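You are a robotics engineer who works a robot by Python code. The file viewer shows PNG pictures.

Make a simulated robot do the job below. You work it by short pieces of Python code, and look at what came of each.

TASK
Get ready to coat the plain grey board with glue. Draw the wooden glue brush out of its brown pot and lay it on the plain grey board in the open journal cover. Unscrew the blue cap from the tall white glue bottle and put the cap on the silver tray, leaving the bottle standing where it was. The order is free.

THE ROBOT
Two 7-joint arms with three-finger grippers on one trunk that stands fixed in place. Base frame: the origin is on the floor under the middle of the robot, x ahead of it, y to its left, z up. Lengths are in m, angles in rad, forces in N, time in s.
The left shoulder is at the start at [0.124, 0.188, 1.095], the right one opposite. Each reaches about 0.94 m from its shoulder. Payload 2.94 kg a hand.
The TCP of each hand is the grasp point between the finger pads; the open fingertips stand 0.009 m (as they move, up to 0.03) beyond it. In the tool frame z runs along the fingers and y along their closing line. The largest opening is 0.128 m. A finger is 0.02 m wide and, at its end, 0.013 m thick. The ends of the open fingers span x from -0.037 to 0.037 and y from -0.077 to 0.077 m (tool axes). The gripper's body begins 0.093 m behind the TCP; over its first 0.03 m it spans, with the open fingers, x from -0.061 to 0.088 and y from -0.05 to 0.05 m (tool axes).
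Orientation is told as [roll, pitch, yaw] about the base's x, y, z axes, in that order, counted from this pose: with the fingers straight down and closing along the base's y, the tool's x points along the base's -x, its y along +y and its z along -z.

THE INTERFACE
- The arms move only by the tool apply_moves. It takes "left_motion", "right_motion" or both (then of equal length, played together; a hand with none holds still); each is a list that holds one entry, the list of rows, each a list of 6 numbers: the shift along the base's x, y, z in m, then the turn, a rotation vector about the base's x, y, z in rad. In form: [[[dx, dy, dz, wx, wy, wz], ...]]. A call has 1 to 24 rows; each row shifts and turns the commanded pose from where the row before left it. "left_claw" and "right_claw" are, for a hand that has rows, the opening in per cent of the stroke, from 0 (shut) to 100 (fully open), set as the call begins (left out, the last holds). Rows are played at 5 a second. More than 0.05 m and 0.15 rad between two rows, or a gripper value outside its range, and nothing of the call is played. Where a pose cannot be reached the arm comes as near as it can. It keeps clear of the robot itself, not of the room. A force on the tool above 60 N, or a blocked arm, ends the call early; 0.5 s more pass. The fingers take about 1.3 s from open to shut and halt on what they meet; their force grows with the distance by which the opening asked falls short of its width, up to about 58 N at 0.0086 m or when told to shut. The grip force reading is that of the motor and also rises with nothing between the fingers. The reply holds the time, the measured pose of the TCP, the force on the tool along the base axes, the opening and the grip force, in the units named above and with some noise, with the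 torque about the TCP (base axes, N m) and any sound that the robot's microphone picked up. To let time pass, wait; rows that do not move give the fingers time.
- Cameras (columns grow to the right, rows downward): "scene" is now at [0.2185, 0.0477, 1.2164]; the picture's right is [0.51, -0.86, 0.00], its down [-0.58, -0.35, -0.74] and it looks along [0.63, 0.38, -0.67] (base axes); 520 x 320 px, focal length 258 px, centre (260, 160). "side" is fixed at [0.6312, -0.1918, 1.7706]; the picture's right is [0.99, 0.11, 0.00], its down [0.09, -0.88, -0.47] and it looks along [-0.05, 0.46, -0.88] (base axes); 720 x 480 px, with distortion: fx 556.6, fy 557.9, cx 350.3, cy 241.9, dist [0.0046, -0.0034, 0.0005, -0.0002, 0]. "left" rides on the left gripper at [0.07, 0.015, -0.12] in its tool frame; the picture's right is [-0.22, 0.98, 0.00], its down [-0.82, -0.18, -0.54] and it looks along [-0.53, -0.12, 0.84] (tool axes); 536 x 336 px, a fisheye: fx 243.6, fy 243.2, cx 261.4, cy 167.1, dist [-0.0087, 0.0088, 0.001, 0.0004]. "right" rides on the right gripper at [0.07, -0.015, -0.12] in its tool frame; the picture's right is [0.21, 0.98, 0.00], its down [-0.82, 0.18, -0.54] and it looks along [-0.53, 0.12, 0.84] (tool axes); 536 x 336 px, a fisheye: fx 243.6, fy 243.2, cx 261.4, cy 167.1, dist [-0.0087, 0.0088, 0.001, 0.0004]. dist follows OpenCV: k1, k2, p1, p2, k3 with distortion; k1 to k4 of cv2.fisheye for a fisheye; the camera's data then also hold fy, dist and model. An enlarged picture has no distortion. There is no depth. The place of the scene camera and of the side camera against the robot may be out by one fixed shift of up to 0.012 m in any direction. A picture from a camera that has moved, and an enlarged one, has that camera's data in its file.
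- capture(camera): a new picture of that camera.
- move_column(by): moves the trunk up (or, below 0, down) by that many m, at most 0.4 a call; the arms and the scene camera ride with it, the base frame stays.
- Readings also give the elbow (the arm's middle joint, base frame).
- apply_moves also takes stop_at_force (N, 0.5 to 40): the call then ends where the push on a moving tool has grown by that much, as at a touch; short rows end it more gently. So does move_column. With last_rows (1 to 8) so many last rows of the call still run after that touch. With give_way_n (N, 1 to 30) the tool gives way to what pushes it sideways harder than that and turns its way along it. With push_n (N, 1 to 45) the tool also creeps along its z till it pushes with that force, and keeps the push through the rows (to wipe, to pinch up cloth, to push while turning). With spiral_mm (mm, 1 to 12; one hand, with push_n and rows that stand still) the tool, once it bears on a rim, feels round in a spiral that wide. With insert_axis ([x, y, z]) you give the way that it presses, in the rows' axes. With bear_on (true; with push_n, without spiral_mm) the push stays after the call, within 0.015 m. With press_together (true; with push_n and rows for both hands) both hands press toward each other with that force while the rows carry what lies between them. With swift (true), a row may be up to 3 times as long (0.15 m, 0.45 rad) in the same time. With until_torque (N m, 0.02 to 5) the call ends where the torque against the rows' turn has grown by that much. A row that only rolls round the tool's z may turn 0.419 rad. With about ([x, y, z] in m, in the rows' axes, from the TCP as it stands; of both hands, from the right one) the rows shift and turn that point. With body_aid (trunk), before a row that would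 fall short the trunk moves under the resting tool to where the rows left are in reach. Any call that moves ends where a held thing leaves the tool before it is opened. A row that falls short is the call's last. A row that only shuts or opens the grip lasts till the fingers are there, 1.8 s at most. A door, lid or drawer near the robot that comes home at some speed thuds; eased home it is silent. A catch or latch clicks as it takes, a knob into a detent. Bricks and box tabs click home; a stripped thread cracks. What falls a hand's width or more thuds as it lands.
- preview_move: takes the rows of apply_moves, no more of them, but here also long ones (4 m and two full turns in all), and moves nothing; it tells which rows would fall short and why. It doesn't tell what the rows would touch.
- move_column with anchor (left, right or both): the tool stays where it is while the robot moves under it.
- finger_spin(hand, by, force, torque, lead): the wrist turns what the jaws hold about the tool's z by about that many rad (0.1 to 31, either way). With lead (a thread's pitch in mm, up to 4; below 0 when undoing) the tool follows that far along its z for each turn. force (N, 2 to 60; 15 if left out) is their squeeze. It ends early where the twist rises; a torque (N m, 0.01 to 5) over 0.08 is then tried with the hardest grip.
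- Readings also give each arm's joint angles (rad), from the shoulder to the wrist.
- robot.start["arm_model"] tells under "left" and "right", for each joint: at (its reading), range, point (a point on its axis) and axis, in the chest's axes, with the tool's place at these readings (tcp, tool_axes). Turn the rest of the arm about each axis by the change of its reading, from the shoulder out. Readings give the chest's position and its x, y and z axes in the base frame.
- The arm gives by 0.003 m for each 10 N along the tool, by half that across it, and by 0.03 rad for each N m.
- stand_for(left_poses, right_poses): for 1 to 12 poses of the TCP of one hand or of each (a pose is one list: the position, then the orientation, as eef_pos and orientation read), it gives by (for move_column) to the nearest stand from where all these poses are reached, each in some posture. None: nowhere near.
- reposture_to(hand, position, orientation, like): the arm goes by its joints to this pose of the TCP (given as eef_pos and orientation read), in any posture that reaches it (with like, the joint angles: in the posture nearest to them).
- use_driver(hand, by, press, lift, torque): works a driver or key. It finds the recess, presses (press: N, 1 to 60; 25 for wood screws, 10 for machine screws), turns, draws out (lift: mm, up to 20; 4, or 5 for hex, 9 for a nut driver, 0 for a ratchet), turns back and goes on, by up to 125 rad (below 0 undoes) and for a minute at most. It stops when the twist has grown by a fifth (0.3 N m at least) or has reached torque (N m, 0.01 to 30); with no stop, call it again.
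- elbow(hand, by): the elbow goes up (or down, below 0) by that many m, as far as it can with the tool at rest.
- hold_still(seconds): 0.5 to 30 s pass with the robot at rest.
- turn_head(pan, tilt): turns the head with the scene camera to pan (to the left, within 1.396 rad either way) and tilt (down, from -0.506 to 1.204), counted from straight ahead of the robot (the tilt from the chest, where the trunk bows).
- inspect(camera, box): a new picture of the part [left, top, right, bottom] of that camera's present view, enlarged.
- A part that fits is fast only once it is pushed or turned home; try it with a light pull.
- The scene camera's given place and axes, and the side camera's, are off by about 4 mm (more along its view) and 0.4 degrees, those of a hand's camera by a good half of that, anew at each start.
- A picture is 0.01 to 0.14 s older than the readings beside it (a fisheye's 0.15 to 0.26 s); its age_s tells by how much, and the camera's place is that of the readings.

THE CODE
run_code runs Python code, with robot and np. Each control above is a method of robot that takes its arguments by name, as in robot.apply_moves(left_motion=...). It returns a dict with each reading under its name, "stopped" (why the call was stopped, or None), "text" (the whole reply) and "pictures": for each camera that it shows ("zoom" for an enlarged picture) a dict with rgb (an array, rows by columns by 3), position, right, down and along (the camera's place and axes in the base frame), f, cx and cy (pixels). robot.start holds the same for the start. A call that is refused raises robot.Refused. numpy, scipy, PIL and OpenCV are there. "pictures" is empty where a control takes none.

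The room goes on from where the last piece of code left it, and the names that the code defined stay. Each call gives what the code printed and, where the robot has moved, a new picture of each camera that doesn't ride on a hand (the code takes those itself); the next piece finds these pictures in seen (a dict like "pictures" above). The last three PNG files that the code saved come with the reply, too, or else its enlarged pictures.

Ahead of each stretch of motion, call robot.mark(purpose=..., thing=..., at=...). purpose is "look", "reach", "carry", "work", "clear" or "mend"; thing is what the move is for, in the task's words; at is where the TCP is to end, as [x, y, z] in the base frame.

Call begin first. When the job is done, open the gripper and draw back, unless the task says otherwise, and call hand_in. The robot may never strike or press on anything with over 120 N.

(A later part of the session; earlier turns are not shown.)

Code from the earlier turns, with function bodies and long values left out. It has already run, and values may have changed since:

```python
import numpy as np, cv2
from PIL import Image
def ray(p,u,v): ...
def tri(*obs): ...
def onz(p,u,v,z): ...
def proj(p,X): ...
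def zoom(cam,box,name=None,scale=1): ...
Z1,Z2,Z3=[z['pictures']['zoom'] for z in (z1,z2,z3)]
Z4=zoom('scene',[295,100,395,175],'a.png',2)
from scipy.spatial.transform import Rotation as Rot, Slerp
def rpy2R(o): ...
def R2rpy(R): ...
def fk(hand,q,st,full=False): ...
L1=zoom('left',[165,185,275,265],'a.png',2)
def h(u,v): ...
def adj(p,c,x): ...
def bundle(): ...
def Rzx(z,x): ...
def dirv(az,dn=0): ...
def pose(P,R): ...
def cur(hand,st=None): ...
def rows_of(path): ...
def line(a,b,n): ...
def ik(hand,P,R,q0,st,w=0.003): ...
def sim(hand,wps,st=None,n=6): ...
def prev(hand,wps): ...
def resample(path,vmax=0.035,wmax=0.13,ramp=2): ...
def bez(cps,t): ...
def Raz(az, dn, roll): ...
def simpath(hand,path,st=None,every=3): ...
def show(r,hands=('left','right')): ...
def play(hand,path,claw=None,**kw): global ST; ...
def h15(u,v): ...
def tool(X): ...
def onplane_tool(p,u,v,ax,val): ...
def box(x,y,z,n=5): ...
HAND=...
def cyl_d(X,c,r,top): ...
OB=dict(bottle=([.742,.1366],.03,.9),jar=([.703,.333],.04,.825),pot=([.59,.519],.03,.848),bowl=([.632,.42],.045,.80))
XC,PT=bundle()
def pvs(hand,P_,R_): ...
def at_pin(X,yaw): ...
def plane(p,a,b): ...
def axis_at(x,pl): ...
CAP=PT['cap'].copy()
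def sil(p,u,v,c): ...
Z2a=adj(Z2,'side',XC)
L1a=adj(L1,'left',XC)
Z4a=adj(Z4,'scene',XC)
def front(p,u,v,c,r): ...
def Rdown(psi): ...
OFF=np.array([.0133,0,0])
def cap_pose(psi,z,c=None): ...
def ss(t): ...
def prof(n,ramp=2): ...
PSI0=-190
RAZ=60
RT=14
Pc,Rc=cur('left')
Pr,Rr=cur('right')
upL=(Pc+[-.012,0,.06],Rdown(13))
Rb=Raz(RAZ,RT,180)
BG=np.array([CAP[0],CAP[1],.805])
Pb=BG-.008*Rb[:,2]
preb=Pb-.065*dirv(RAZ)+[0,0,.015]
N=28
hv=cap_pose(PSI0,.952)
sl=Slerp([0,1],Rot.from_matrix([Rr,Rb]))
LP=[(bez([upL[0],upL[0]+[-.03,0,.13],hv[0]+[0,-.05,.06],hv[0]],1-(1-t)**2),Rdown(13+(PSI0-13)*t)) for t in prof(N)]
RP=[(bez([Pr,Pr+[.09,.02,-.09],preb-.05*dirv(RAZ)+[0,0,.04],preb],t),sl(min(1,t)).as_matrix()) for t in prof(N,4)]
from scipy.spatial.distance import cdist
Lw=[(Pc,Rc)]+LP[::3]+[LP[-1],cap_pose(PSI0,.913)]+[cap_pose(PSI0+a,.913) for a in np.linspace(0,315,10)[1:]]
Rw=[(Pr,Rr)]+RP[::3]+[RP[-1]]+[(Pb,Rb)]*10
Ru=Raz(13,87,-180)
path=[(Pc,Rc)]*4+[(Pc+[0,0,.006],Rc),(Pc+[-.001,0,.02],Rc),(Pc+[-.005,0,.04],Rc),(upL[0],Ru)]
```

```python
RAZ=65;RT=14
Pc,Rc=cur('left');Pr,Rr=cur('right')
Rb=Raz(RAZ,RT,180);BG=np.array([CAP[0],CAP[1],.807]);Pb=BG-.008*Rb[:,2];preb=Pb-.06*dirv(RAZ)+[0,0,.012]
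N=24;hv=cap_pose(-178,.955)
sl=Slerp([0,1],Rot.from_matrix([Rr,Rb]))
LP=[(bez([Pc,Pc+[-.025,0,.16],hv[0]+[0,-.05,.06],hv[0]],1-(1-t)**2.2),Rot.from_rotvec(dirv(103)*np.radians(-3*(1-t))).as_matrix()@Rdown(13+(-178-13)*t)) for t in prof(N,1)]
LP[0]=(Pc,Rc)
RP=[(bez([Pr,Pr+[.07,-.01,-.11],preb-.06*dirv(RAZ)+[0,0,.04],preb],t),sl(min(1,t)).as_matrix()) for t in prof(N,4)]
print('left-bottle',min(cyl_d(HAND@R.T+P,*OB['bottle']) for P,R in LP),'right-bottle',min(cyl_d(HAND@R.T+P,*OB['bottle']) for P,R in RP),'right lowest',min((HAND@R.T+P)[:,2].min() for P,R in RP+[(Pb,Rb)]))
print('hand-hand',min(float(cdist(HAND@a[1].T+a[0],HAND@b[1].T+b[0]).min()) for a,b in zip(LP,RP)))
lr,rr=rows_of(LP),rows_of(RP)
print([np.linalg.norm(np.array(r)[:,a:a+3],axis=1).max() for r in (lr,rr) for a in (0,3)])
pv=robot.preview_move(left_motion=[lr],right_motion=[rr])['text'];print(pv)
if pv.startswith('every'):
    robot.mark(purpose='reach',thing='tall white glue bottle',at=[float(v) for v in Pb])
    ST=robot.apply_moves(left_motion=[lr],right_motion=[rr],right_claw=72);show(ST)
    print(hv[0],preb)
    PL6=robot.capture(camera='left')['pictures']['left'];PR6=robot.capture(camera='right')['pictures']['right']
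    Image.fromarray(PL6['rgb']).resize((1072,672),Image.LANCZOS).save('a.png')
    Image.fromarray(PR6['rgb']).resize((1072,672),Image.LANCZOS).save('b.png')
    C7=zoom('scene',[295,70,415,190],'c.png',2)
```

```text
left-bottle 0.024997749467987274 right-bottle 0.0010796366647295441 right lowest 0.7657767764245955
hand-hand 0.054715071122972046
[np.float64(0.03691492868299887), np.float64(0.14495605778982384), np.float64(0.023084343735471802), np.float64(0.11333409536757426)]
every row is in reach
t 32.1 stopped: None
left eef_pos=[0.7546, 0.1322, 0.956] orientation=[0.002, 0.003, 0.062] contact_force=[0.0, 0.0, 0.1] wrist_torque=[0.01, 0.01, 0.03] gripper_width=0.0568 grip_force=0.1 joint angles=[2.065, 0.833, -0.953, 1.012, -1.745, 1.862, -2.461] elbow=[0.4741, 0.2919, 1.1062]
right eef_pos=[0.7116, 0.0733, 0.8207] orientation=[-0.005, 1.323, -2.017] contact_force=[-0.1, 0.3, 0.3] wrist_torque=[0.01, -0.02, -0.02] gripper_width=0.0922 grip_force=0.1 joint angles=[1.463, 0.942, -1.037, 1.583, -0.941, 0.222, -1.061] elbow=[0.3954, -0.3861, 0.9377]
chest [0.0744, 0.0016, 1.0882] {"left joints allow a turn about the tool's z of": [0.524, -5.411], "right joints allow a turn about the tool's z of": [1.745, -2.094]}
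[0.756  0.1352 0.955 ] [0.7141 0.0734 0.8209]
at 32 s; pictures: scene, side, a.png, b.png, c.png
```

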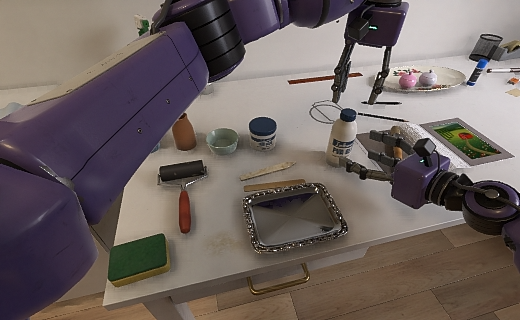

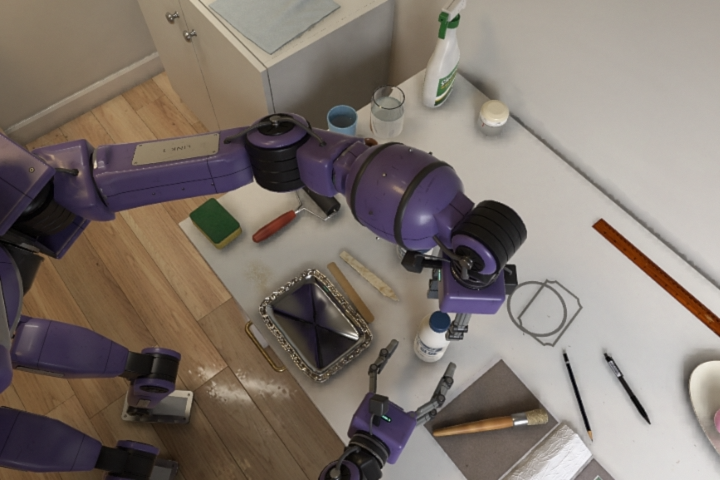

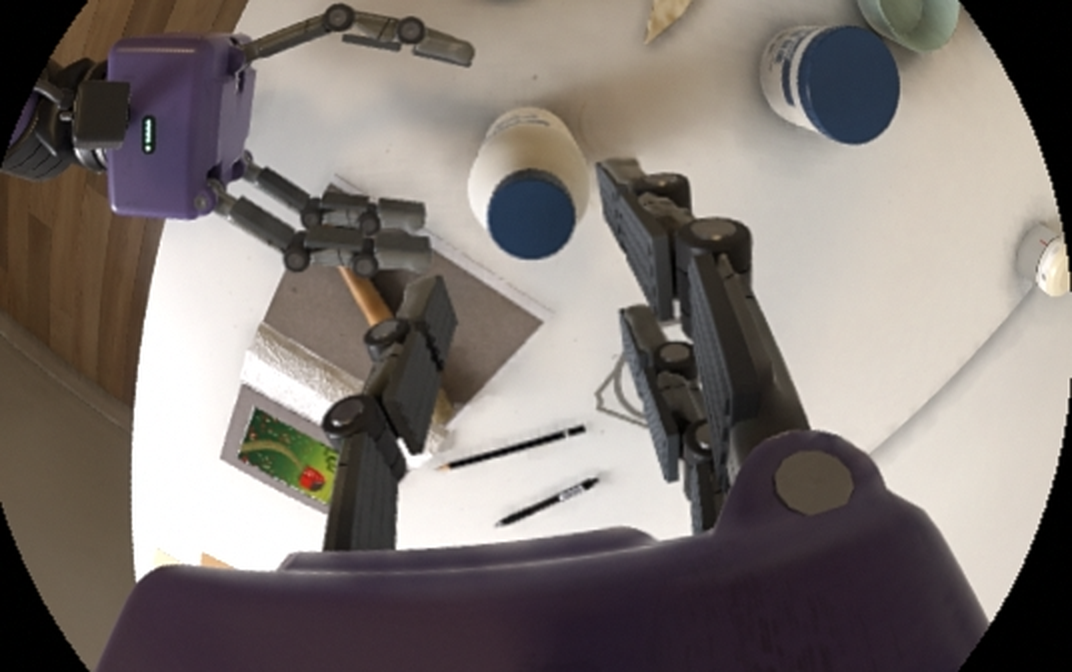

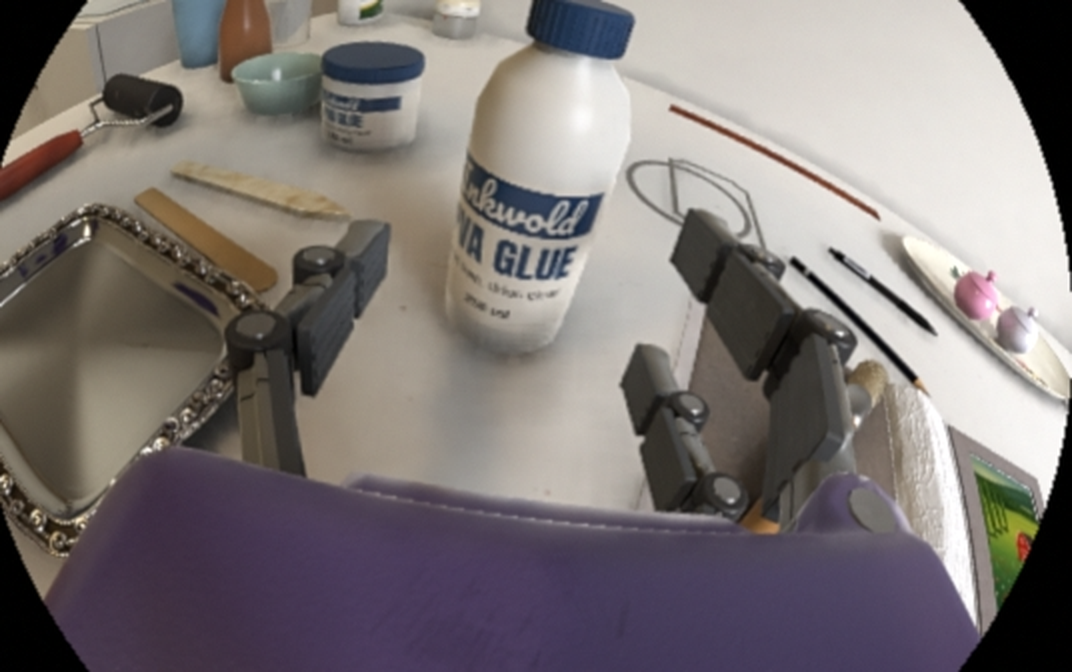

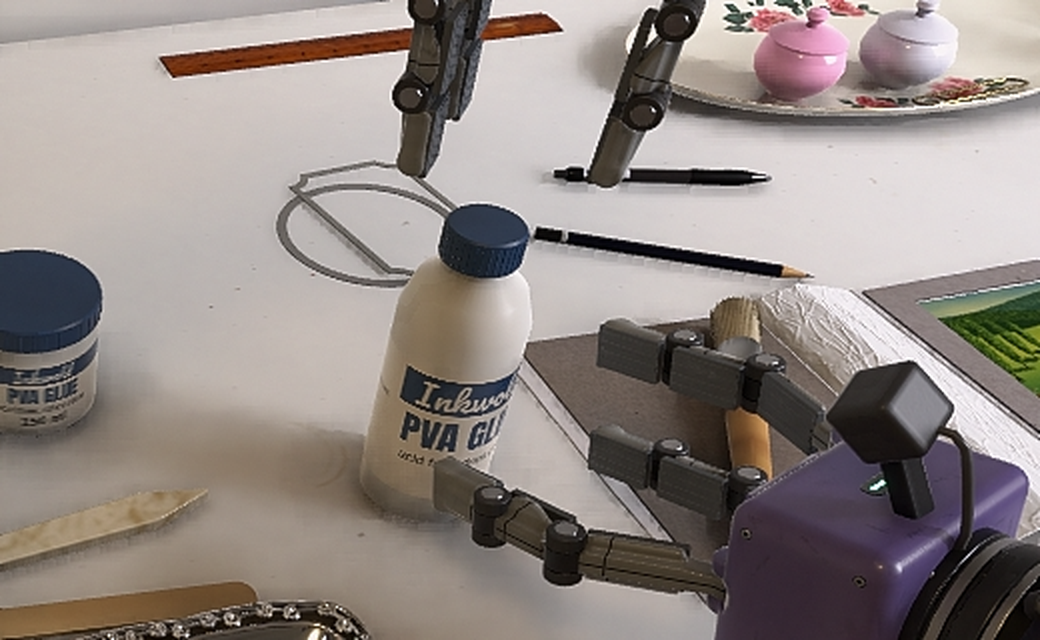

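```python
L11=zoom('left',[195,50,345,190],'a.png',2)
R11=zoom('right',[170,5,370,215],'b.png',2)
def blue(p,seed):
    im=p['rgb'].astype(int);m=((im[...,2]-im[...,0]>12)&(im.sum(2)<380)).astype(np.uint8)
    m=cv2.morphologyEx(m,cv2.MORPH_CLOSE,np.ones((5,5)))
    n,lab=cv2.connectedComponents(m);u,v=seed;return np.nonzero(lab==lab[int(v),int(u)])
for nm,p in (('left',L11),('right',R11),('scene',C7)):
    for q in (p,adj(p,nm,XC)):
        sd=proj(q,CAP-[0,0,.008])[0];sd[1]=max(sd[1],3)
        vs,us=blue(q,sd);k=np.r_[0:len(us):3]
        r=[sil(q,a,b,CAP)[0] for a,b in zip(us[k],vs[k])];print(nm,'cap',min(r),max(r),max(r)-min(r))
```

```text
left cap -0.0142 0.0175 0.031700000000000006
left cap -0.0183 0.016 0.0343
right cap -0.0153 0.0161 0.0314
right cap -0.0143 0.0173 0.0316
scene cap -0.2422 0.2004 0.4426
scene cap -0.0173 0.0145 0.0318
at 32 s; pictures: a.png, b.png
```

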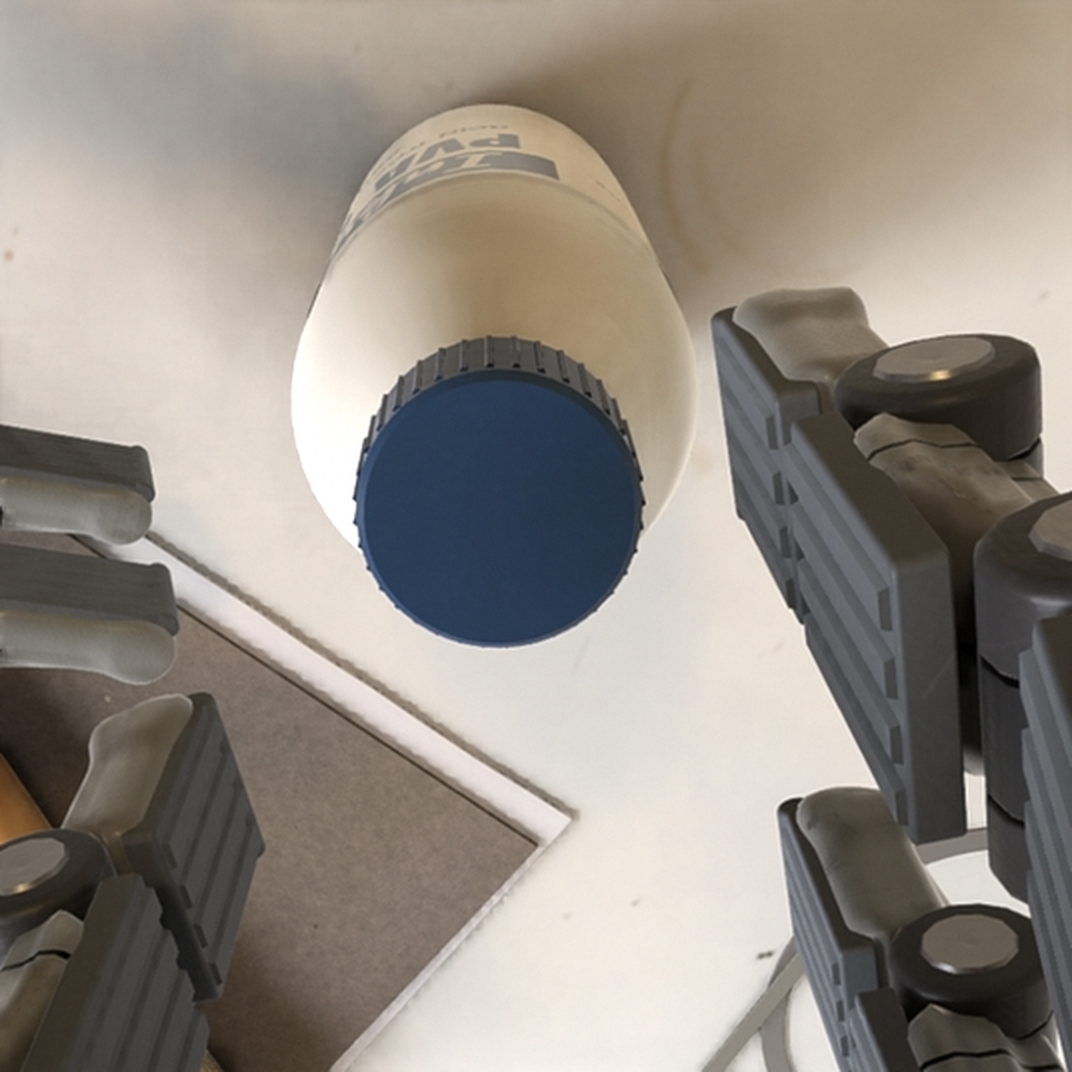

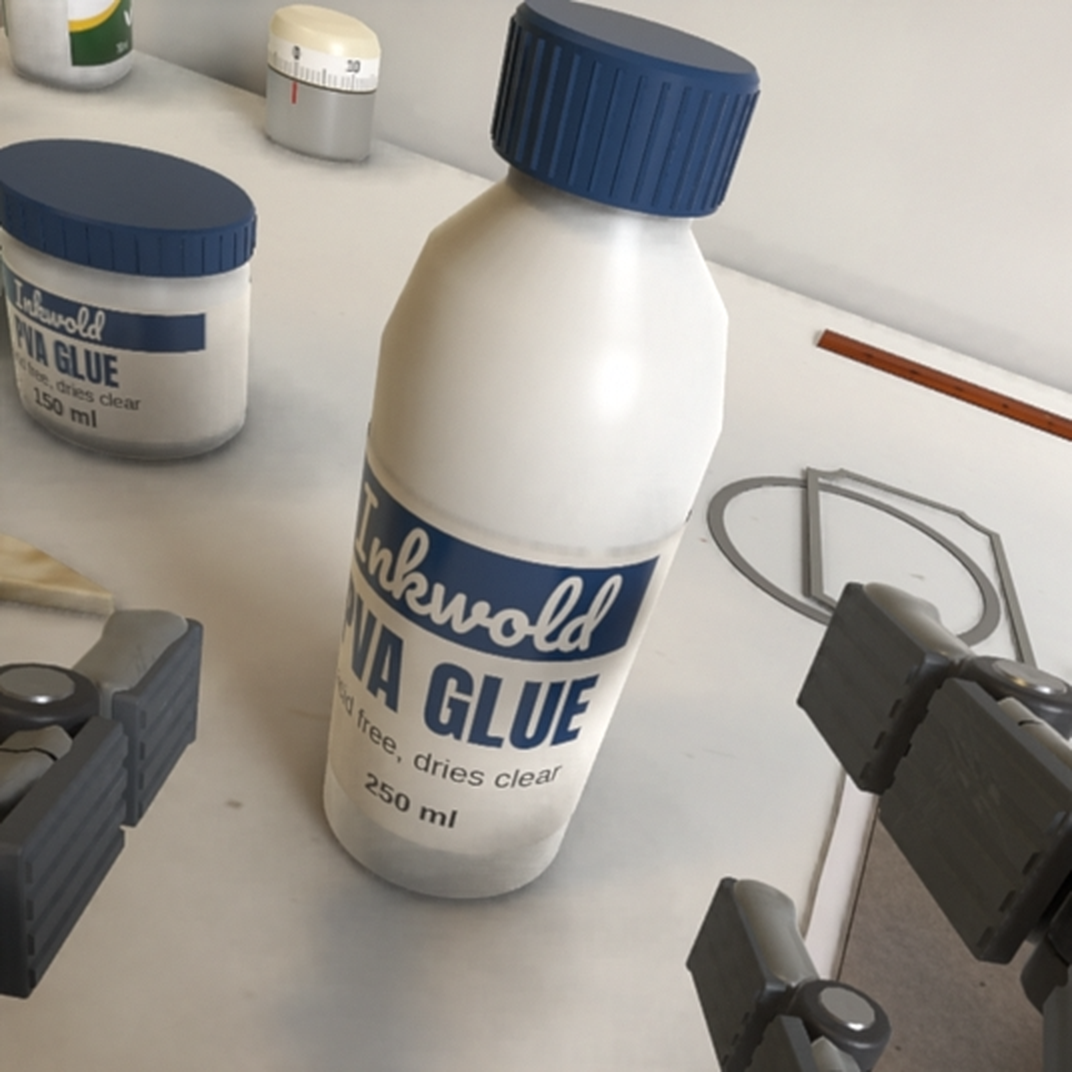

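```python
for nm,f in (('raw',lambda p,c:p),('adj',lambda p,c:adj(p,c,XC))):
    l,r=f(L11,'left'),f(R11,'right')
    X,e=tri((l,*h(501,509)),(r,*h(641,38)));print(nm,'cap top',X,e)
    print(' dia',np.linalg.norm(onz(l,*h(355,500),X[2]-.002)-onz(l,*h(645,500),X[2]-.002)),'bottom',front(r,*h(600,203),X,.017))
    print(' body',[sil(r,*h(*a),X) for a in ((325,790),(560,850),(369,440),(688,520),(383,335),(721,435))])
    Pc,Rc=cur('left');print(' cap in left tool',tool(X))
    w=ST['left_gripper_width']/2
    for n,(u,v) in dict(front_out=(712,322),front_in=(736,515),thumb_p=(212,697),thumb_m=(265,850),rear_in=(779,810)).items():
        print('  L',n,onplane_tool(l,*h(u,v),2,.0262))
    Pc,Rc=cur('right');print(' bottle in right tool',tool(np.r_[X[:2],.807]))
    for n,(u,v) in dict(up_out=(846,585),up_in=(797,704),thumb_p=(203,624),thumb_m=(196,741),low_in=(722,880),low_out=(686,966)).items():
        print('  R',n,onplane_tool(r,*h(u,v),2,.0205))
```

```text
raw cap top [0.7442 0.1375 0.8997] [0.0013, 0.0013]
 dia 0.034111195164181256 bottom [0.7346 0.1235 0.8838]
 body [(0.0296, 0.7542), (-0.0279, 0.7541), (0.0298, 0.8384), (-0.0277, 0.8397), (0.0298, 0.8558), (-0.0277, 0.8549)]
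 cap in left tool [0.0099 0.0058 0.0563]
  L front_out [0.032  0.029  0.0262]
  L front_in [0.0136 0.0289 0.0262]
  L thumb_p [ 0.0058 -0.0265  0.0262]
  L thumb_m [-0.0133 -0.0264  0.0262]
  L rear_in [-0.0202  0.0294  0.0262]
 bottle in right tool [0.0044 0.002  0.0731]
  R up_out [0.0381 0.0443 0.0205]
  R up_in [0.0195 0.0445 0.0205]
  R thumb_p [ 0.0126 -0.0444  0.0205]
  R thumb_m [-0.0066 -0.0442  0.0205]
  R low_in [-0.0135  0.0444  0.0205]
  R low_out [-0.0325  0.0444  0.0205]
adj cap top [0.7407 0.1347 0.8991] [0.0008, 0.0008]
 dia 0.03465237488008485 bottom [0.7315 0.1204 0.8838]
 body [(0.0287, 0.7563), (-0.0278, 0.7563), (0.0288, 0.8391), (-0.0277, 0.8403), (0.0288, 0.8561), (-0.0277, 0.8553)]
 cap in left tool [0.0136 0.0033 0.0569]
  L front_out [0.0363 0.0272 0.0262]
  L front_in [0.0176 0.027  0.0262]
  L thumb_p [ 0.0099 -0.0293  0.0262]
  L thumb_m [-0.0094 -0.0292  0.0262]
  L rear_in [-0.0166  0.0274  0.0262]
 bottle in right tool [0.0034 0.0001 0.0693]
  R up_out [0.037  0.0434 0.0205]
  R up_in [0.0183 0.0436 0.0205]
  R thumb_p [ 0.0114 -0.0457  0.0205]
  R thumb_m [-0.0079 -0.0456  0.0205]
  R low_in [-0.0149  0.0435  0.0205]
  R low_out [-0.034   0.0435  0.0205]
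at 32 s; pictures: none, as the robot has not moved
```

```python
Pl_,Rl_=cur('left');Pr,Rr=cur('right')
CL=Pl_+Rl_@[.0133,.0044,.0565]
CR=Pr+Rr@[.0036,.0008,.0705];CR[2]=.808
print(CL,CR)
Pb=CR-.010*Rb[:,2]
tl=cap_pose(-190,CL[2]-.0125+.0285,CL)
sl=Slerp([0,1],Rot.from_matrix([Rl_,tl[1]]));sr=Slerp([0,1],Rot.from_matrix([Rr,Rb]))
LP=[(bez([Pl_,tl[0]+[0,0,.025],tl[0]],t),sl(min(t,1)).as_matrix()) for t in prof(7,1)]
RP=[(Pr+(Pb-Pr)*t,sr(min(t,1)).as_matrix()) for t in prof(7,1)]
lr,rr=rows_of(LP),rows_of(RP)
pv=robot.preview_move(left_motion=[lr],right_motion=[rr])['text'];print(pv)
if pv.startswith('every'):
    robot.mark(purpose='reach',thing='tall white glue bottle',at=[float(v) for v in Pb])
    ST=robot.apply_moves(left_motion=[lr],right_motion=[rr]);show(ST);print(tl[0],Pb)
    if not ST['stopped'] and np.linalg.norm(cur('right')[0]-Pb)<.004:
        ST=robot.apply_moves(right_motion=[[[0]*6]],right_claw=39);show(ST)
    L12=zoom('left',[195,50,345,190],'a.png',2)
    R12=zoom('right',[170,5,370,215],'b.png',1.5)
    C8=zoom('scene',[305,90,395,175],'c.png',2)
```

```text
[0.7409 0.1359 0.8995] [0.7419 0.1356 0.808 ]
every row is in reach
t 33.9 stopped: None
left eef_pos=[0.7548, 0.1329, 0.9154] orientation=[-0.001, -0.003, -0.172] contact_force=[-0.3, -0.4, 0.4] wrist_torque=[0.0, -0.02, 0.02] gripper_width=0.0568 grip_force=0.0 joint angles=[2.026, 0.857, -1.026, 1.058, -1.707, 1.77, -2.677] elbow=[0.4698, 0.305, 1.0893]
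right eef_pos=[0.7385, 0.1266, 0.8097] orientation=[-0.007, 1.326, -2.013] contact_force=[1.2, -0.2, 0.9] wrist_torque=[0.02, 0.03, 0.0] gripper_width=0.0922 grip_force=0.1 joint angles=[1.534, 0.785, -1.065, 1.412, -0.958, 0.232, -1.07] elbow=[0.4208, -0.3328, 0.9253]
chest [0.0745, 0.0015, 1.0878] {"left joints allow a turn about the tool's z of": [0.175, -5.76], "right joints allow a turn about the tool's z of": [0.873, -2.094]}
[0.754  0.1336 0.9155] [0.7378 0.1268 0.8104]
t 35.4 stopped: None
left eef_pos=[0.7547, 0.1329, 0.9154] orientation=[-0.001, -0.003, -0.17] contact_force=[0.6, 0.0, -0.3] wrist_torque=[-0.01, 0.02, -0.04] gripper_width=0.0568 grip_force=0.0 joint angles=[2.026, 0.857, -1.026, 1.058, -1.707, 1.772, -2.677] elbow=[0.4698, 0.305, 1.0893]
right eef_pos=[0.7377, 0.1273, 0.8097] orientation=[0.011, 1.327, -1.996] contact_force=[0.1, 0.1, 0.3] wrist_torque=[-0.01, -0.02, -0.02] gripper_width=0.0571 grip_force=34.5 joint angles=[1.529, 0.784, -1.059, 1.415, -0.962, 0.23, -1.077] elbow=[0.419, -0.3323, 0.9235]
chest [0.0745, 0.0015, 1.0878] {'left_mean force': [-0.21, -0.15, -0.17], 'right_mean force': [0.04, -0.09, 0.24], "right joints allow a turn about the tool's z of": [0.873, -2.094]}
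at 35 s; pictures: scene, side, a.png, b.png, c.png
```

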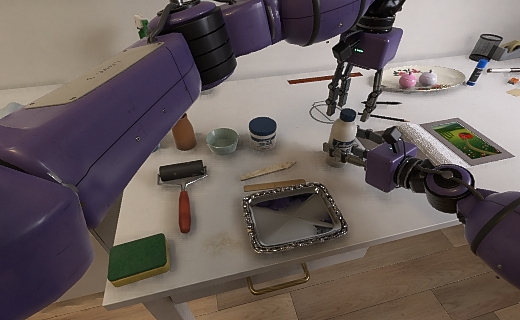

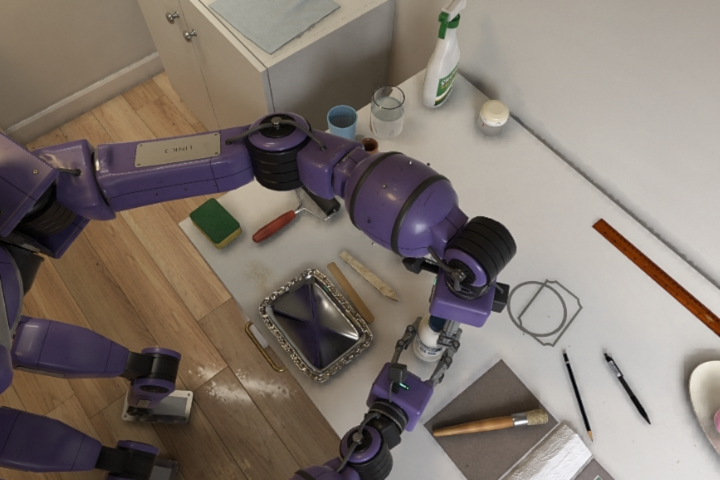

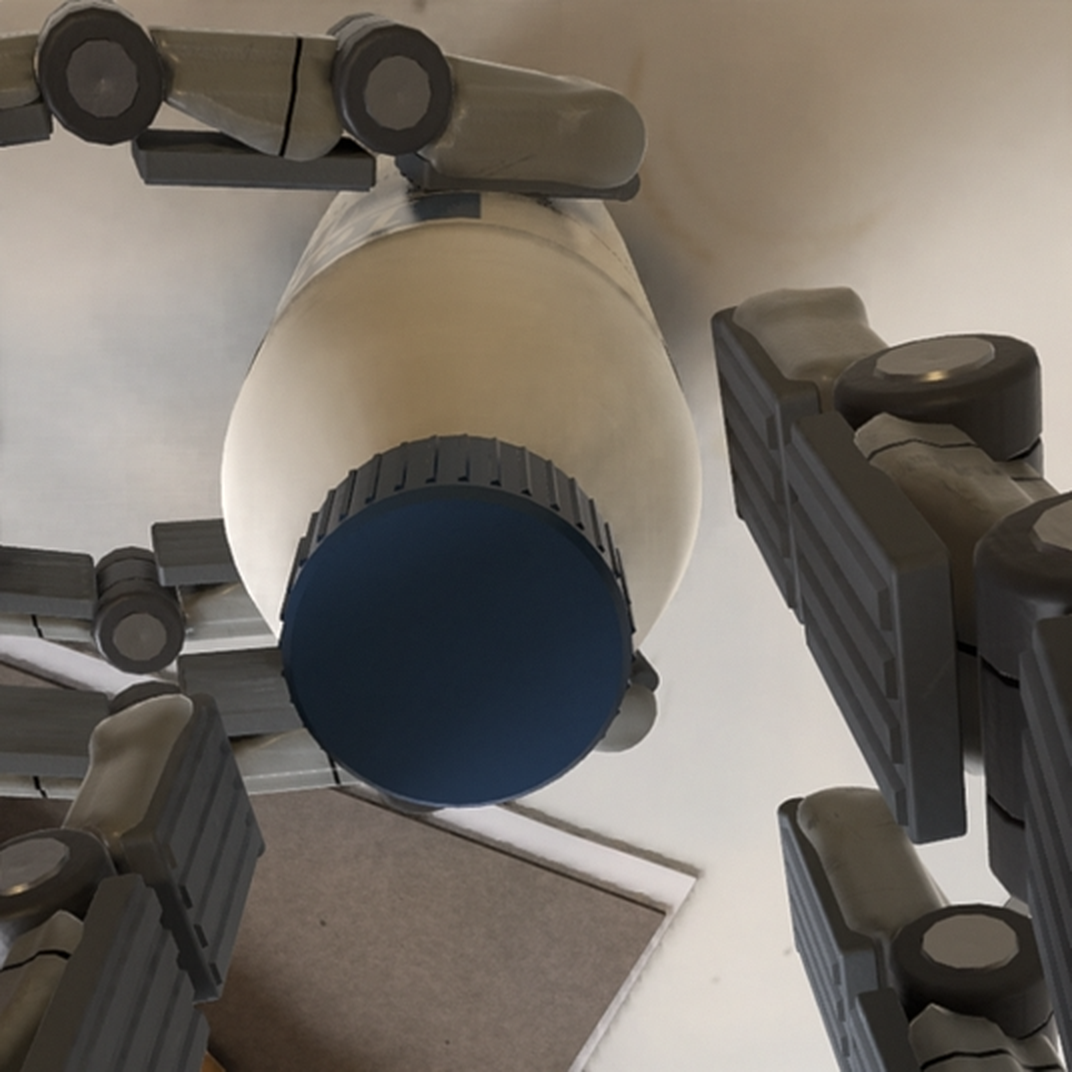

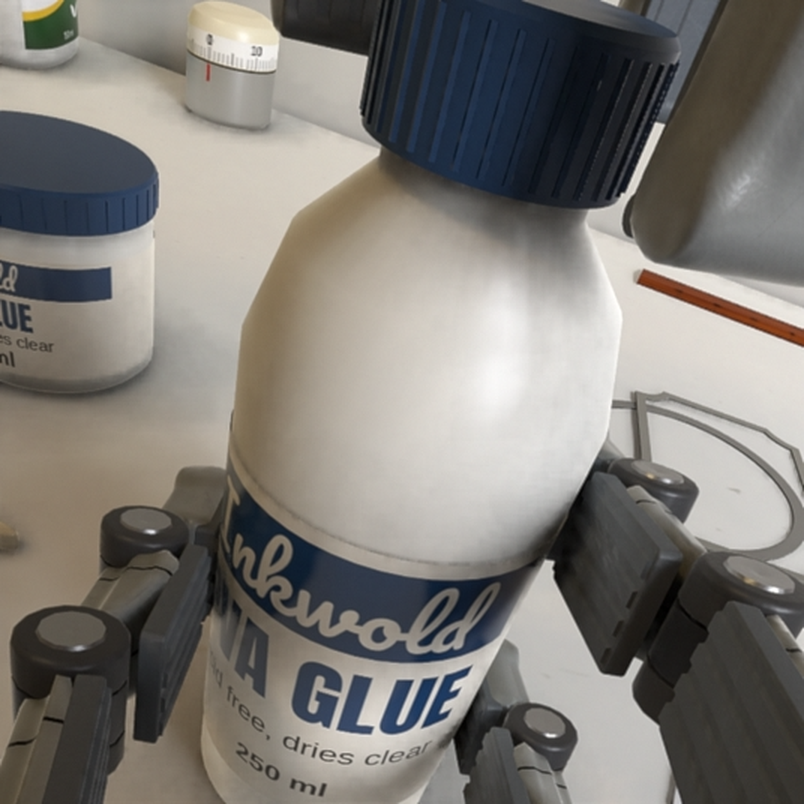

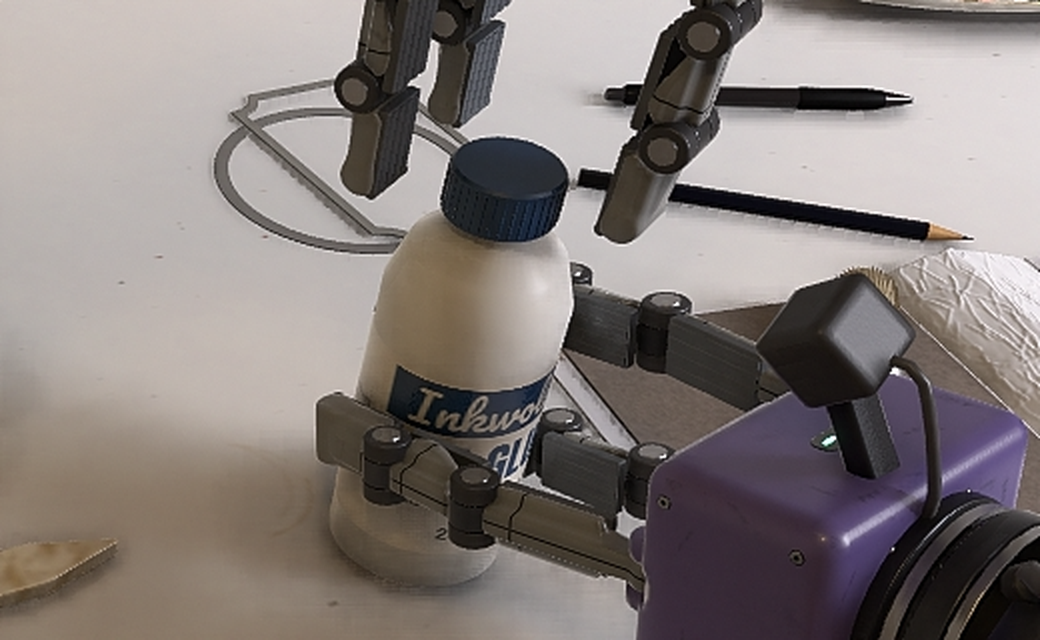

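```python
Pc,Rc=cur('left')
l=adj(L12,'left',XC);c=adj(C8,'scene',XC)
pts=[(283,640),(295,580),(340,520),(400,491),(460,483),(520,494),(580,530),(620,590),(631,650),(615,720),(570,772),(510,801),(450,807),(390,795),(335,762),(295,705)]
for z in (.014,.016,.018,.020):
    Q=np.array([onplane_tool(l,*h(*p),2,z)[:2] for p in pts])
    so=np.linalg.lstsq(np.c_[2*Q,np.ones(len(Q))],(Q**2).sum(1),rcond=None)[0];print(z,so[:2],2*np.sqrt(so[2]+so[:2]@so[:2]))
X,e=tri((l,*h(457,652)),(c,*h(510,167)));print('cap',tool(X),e)
X,e=tri((l,*h(712,322)),(c,*h(374,197)));print('front out',tool(X),e)
X,e=tri((l,*h(212,697)),(c,*h(596,229)));print('thumb p',tool(X),e)
```

```text
0.014 [ 0.0147 -0.0016] 0.033362680965331716
0.016 [ 0.0138 -0.0018] 0.03385506777488404
0.018 [ 0.0129 -0.0021] 0.03434745458443639
0.02 [ 0.0121 -0.0023] 0.03483984139398873
cap [ 0.0136 -0.0013  0.0185] [0.0009, 0.0009]
front out [0.036  0.0289 0.0308] [0.0011, 0.0011]
thumb p [ 0.0094 -0.0295  0.0302] [0.001, 0.001]
at 35 s; pictures: none, as the robot has not moved
```

```python
d=-0.0007*Rc[:,1]
robot.mark(purpose='reach',thing='blue cap',at=[float(v) for v in Pc+d])
ST=robot.apply_moves(left_motion=[[[float(d[0]),float(d[1]),0,0,0,0]]+[[0]*6]*4],left_claw=20);show(ST)
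L13=zoom('left',[195,50,345,190],'a.png',2)
C9=zoom('scene',[305,90,395,175],'c.png',2)
```

```text
t 37.2 stopped: None
left eef_pos=[0.7543, 0.1329, 0.9147] orientation=[-0.001, -0.003, -0.173] contact_force=[-0.5, 0.8, -0.2] wrist_torque=[0.01, -0.02, -0.03] gripper_width=0.0351 grip_force=56.6 joint angles=[2.023, 0.859, -1.026, 1.065, -1.707, 1.77, -2.676] elbow=[0.4714, 0.3084, 1.0885]
right eef_pos=[0.7377, 0.1273, 0.8097] orientation=[0.011, 1.327, -1.995] contact_force=[0.3, -0.3, -0.8] wrist_torque=[-0.06, -0.04, 0.01] gripper_width=0.0571 grip_force=34.5 joint angles=[1.527, 0.782, -1.058, 1.414, -0.962, 0.234, -1.079] elbow=[0.4187, -0.3324, 0.9236]
chest [0.0745, 0.0015, 1.0878] {'left_mean force': [-0.05, -0.13, 0.13], 'right_mean force': [0.06, 0.47, 0.02], "left joints allow a turn about the tool's z of": [0.175, -5.76]}
at 37 s; pictures: scene, side, a.png, c.png
```

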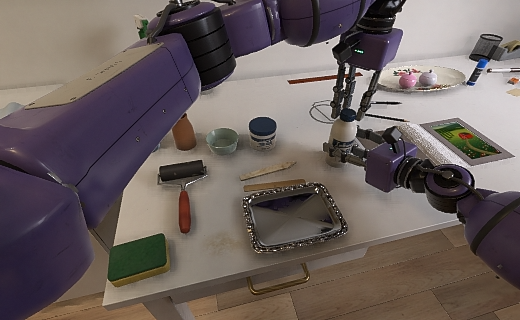

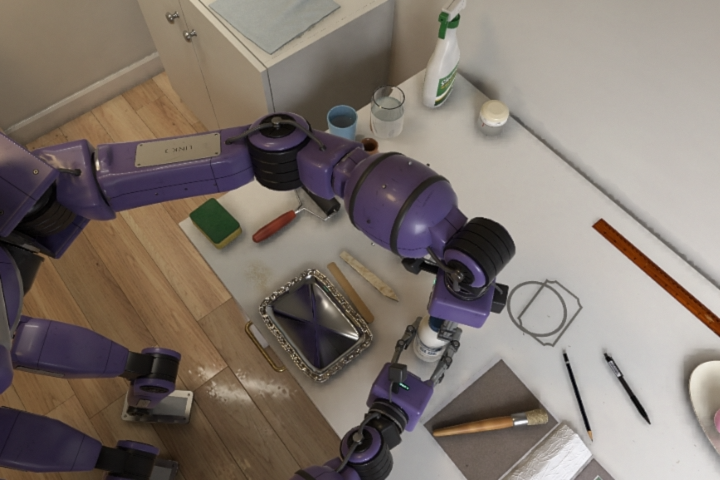

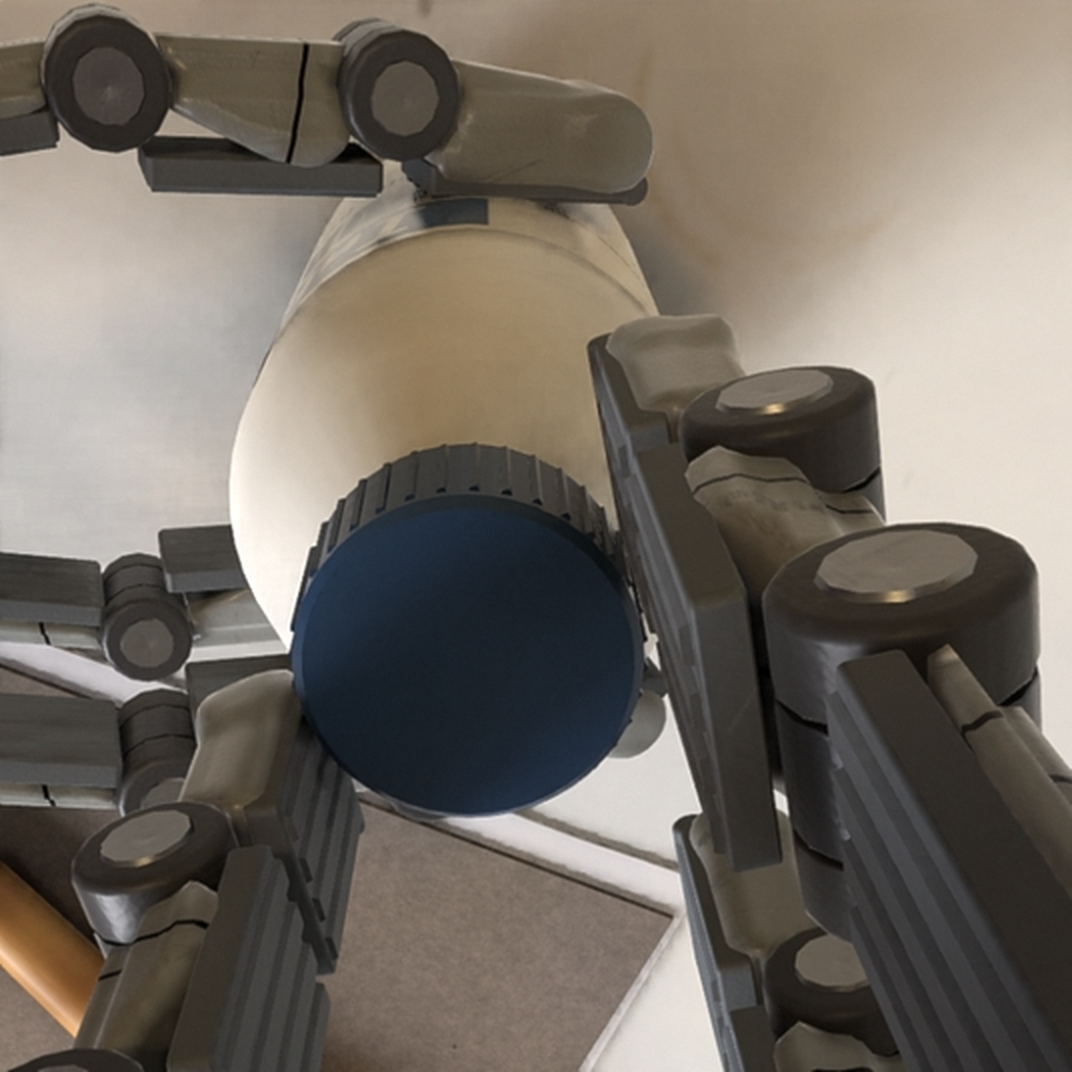

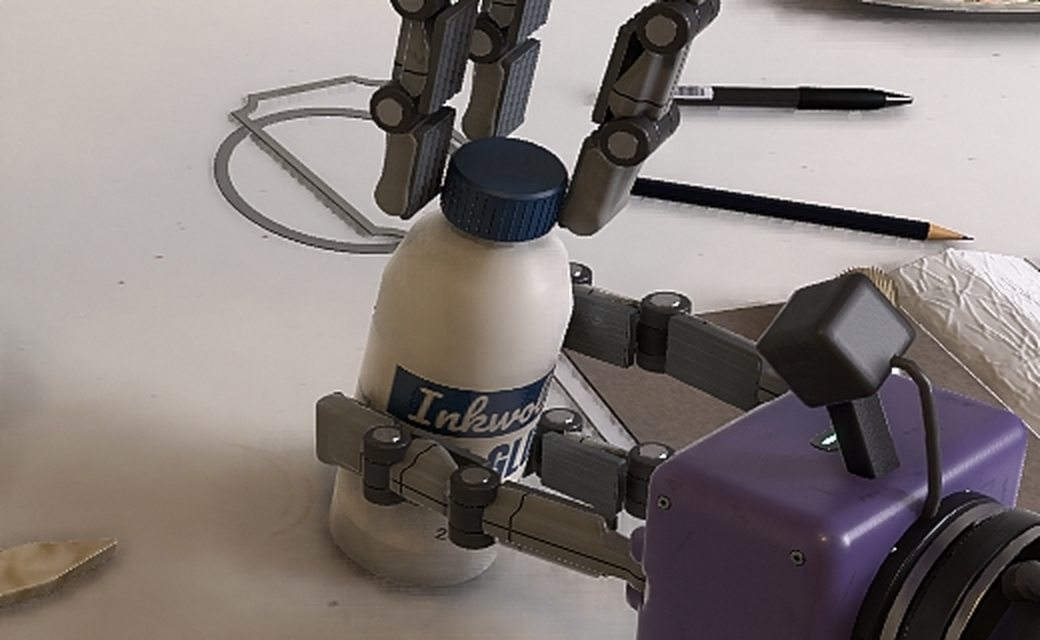

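```python
OFF=np.array([.0133,0,.022])
def turn(steps,lead=.003,dxy=(0,0),dz=0):
    global ST
    Pc,Rc=cur('left');tot=sum(steps)
    rows=[[float(dxy[0]*a/tot),float(dxy[1]*a/tot),float(lead*a/(2*np.pi)+dz*a/tot),0,0,float(a)] for a in steps]
    ST=robot.apply_moves(left_motion=[rows],about=[float(v) for v in Rc@OFF]);show(ST)
    P,R=cur('left');print('axis',P+R@OFF)
Pc,Rc=cur('left');CAX=Pc+Rc@OFF;print(CAX)
robot.mark(purpose='work',thing='blue cap',at=[float(v) for v in cap_pose(125,.918,CAX)[0]])
turn([.04,.07,.1,.12]+[.14]*5)
L14=zoom('left',[195,50,345,190],'a.png',2)
C10=zoom('scene',[305,90,395,175],'c.png',2)
```

```text
[0.7413 0.1352 0.8927]
t 39.5 stopped: None
left eef_pos=[0.7496, 0.1443, 0.9148] orientation=[-0.002, -0.001, 0.856] contact_force=[-1.8, -2.3, -1.3] wrist_torque=[-0.06, 0.02, 0.0] gripper_width=0.0351 grip_force=57.1 joint angles=[1.998, 0.883, -0.991, 1.1, -1.723, 1.785, -1.644] elbow=[0.466, 0.3155, 1.0848]
right eef_pos=[0.7394, 0.1289, 0.8092] orientation=[0.017, 1.322, -1.989] contact_force=[1.1, 3.3, 0.7] wrist_torque=[-0.17, 0.02, 0.02] gripper_width=0.056 grip_force=31.4 joint angles=[1.536, 0.784, -1.068, 1.414, -0.963, 0.23, -1.07] elbow=[0.4217, -0.3312, 0.9245]
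chest [0.0748, 0.0015, 1.0878] {"left joints allow a turn about the tool's z of": [1.222, -4.712]}
axis [0.7409 0.1342 0.8928]
at 39 s; pictures: scene, side, a.png, c.png
```

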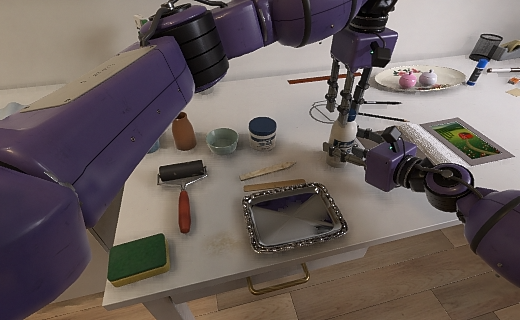

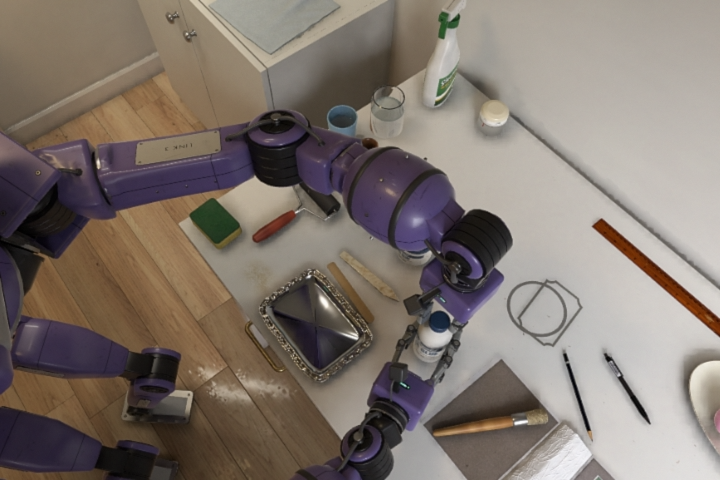

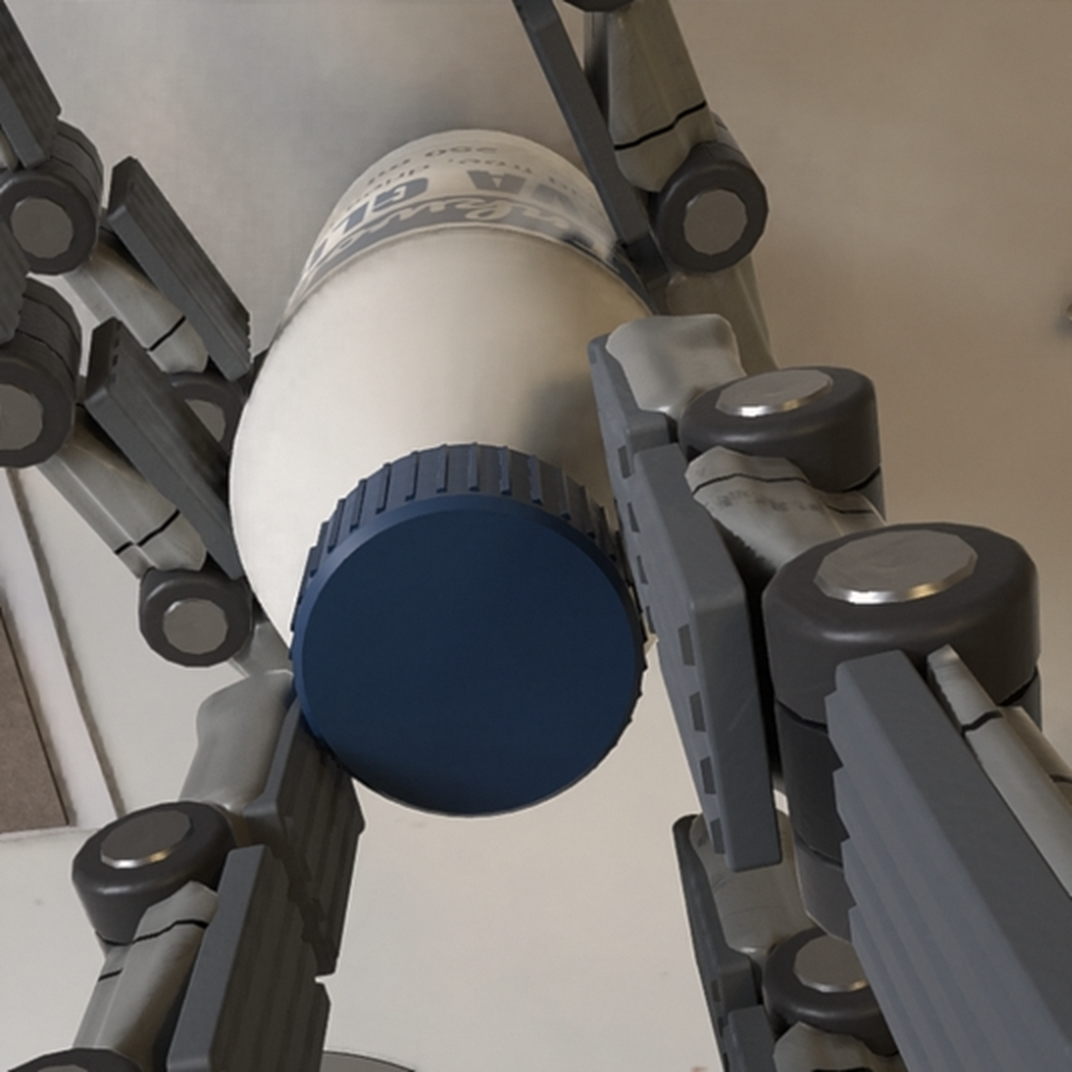

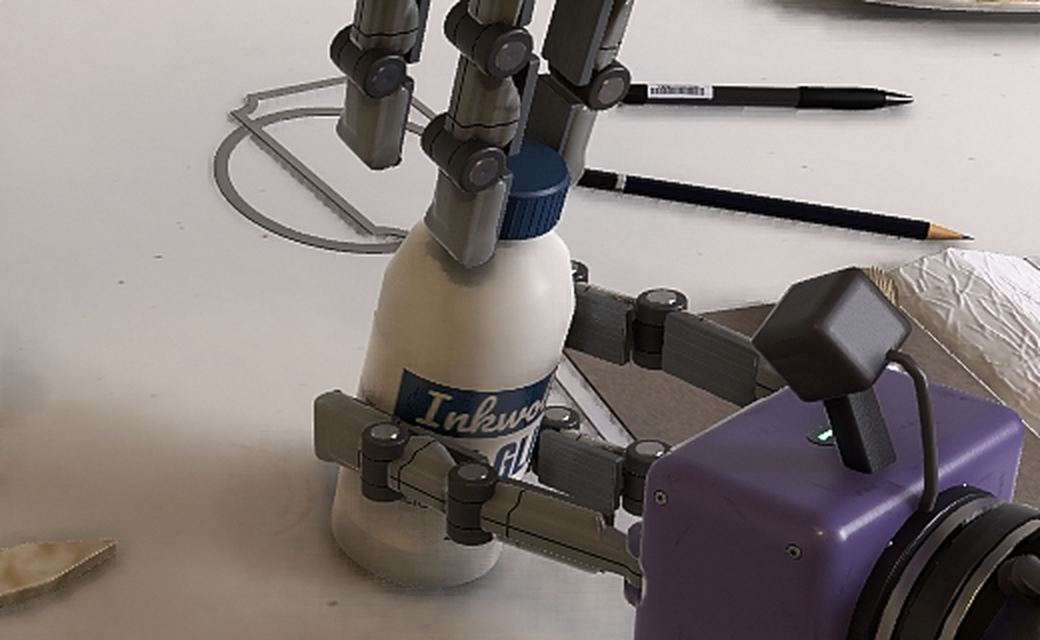

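```python
def fnet(): return (np.array(ST['left_contact_force'])-np.array(ST['right_contact_force']))/2
turn([.148]*15)
f=fnet();print(f)
if not ST['stopped'] and np.linalg.norm(f)<12:
    turn([.148]*15+[.08],dxy=f[:2]*.00015,dz=float(np.clip(ST['left_contact_force'][2]*.0003,0,.001)))
R13=zoom('right',[190,2,390,152],'a.png',2)
C11=zoom('scene',[305,90,395,175],'c.png',2)
```

```text
t 42.9 stopped: None
left eef_pos=[0.7287, 0.1356, 0.9167] orientation=[0.005, -0.001, 3.074] contact_force=[-1.4, -2.9, -2.4] wrist_torque=[-0.09, 0.19, -0.05] gripper_width=0.0351 grip_force=57.0 joint angles=[1.958, 0.904, -0.939, 1.213, -1.728, 1.822, 0.649] elbow=[0.4615, 0.3261, 1.0754]
right eef_pos=[0.7393, 0.1285, 0.8091] orientation=[0.02, 1.322, -1.983] contact_force=[1.3, 3.5, 1.3] wrist_torque=[-0.21, -0.03, 0.06] gripper_width=0.056 grip_force=30.5 joint angles=[1.536, 0.785, -1.068, 1.414, -0.963, 0.229, -1.07] elbow=[0.4199, -0.3317, 0.9259]
chest [0.0751, 0.0003, 1.0875] {"left joints allow a turn about the tool's z of": [3.665, -2.269]}
axis [0.7419 0.1346 0.8947]
[-1.35 -3.2  -1.85]
t 46.5 stopped: None
left eef_pos=[0.7496, 0.1227, 0.9193] orientation=[0.002, -0.001, -0.908] contact_force=[-0.5, -0.5, -0.6] wrist_torque=[-0.02, -0.03, 0.0] gripper_width=0.0351 grip_force=56.7 joint angles=[1.99, 0.833, -0.935, 1.091, -1.773, 1.822, 2.899] elbow=[0.4729, 0.3043, 1.0756]
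right eef_pos=[0.7383, 0.1263, 0.8096] orientation=[0.011, 1.329, -1.994] contact_force=[-0.4, 0.5, -0.3] wrist_torque=[0.06, -0.06, -0.02] gripper_width=0.056 grip_force=31.0 joint angles=[1.524, 0.782, -1.054, 1.414, -0.962, 0.232, -1.082] elbow=[0.421, -0.3307, 0.9189]
chest [0.0746, 0.0008, 1.088] {"left joints allow a turn about the tool's z of": [5.76, -0.175]}
axis [0.7415 0.1332 0.8973]
at 47 s; pictures: scene, side, a.png, c.png
```

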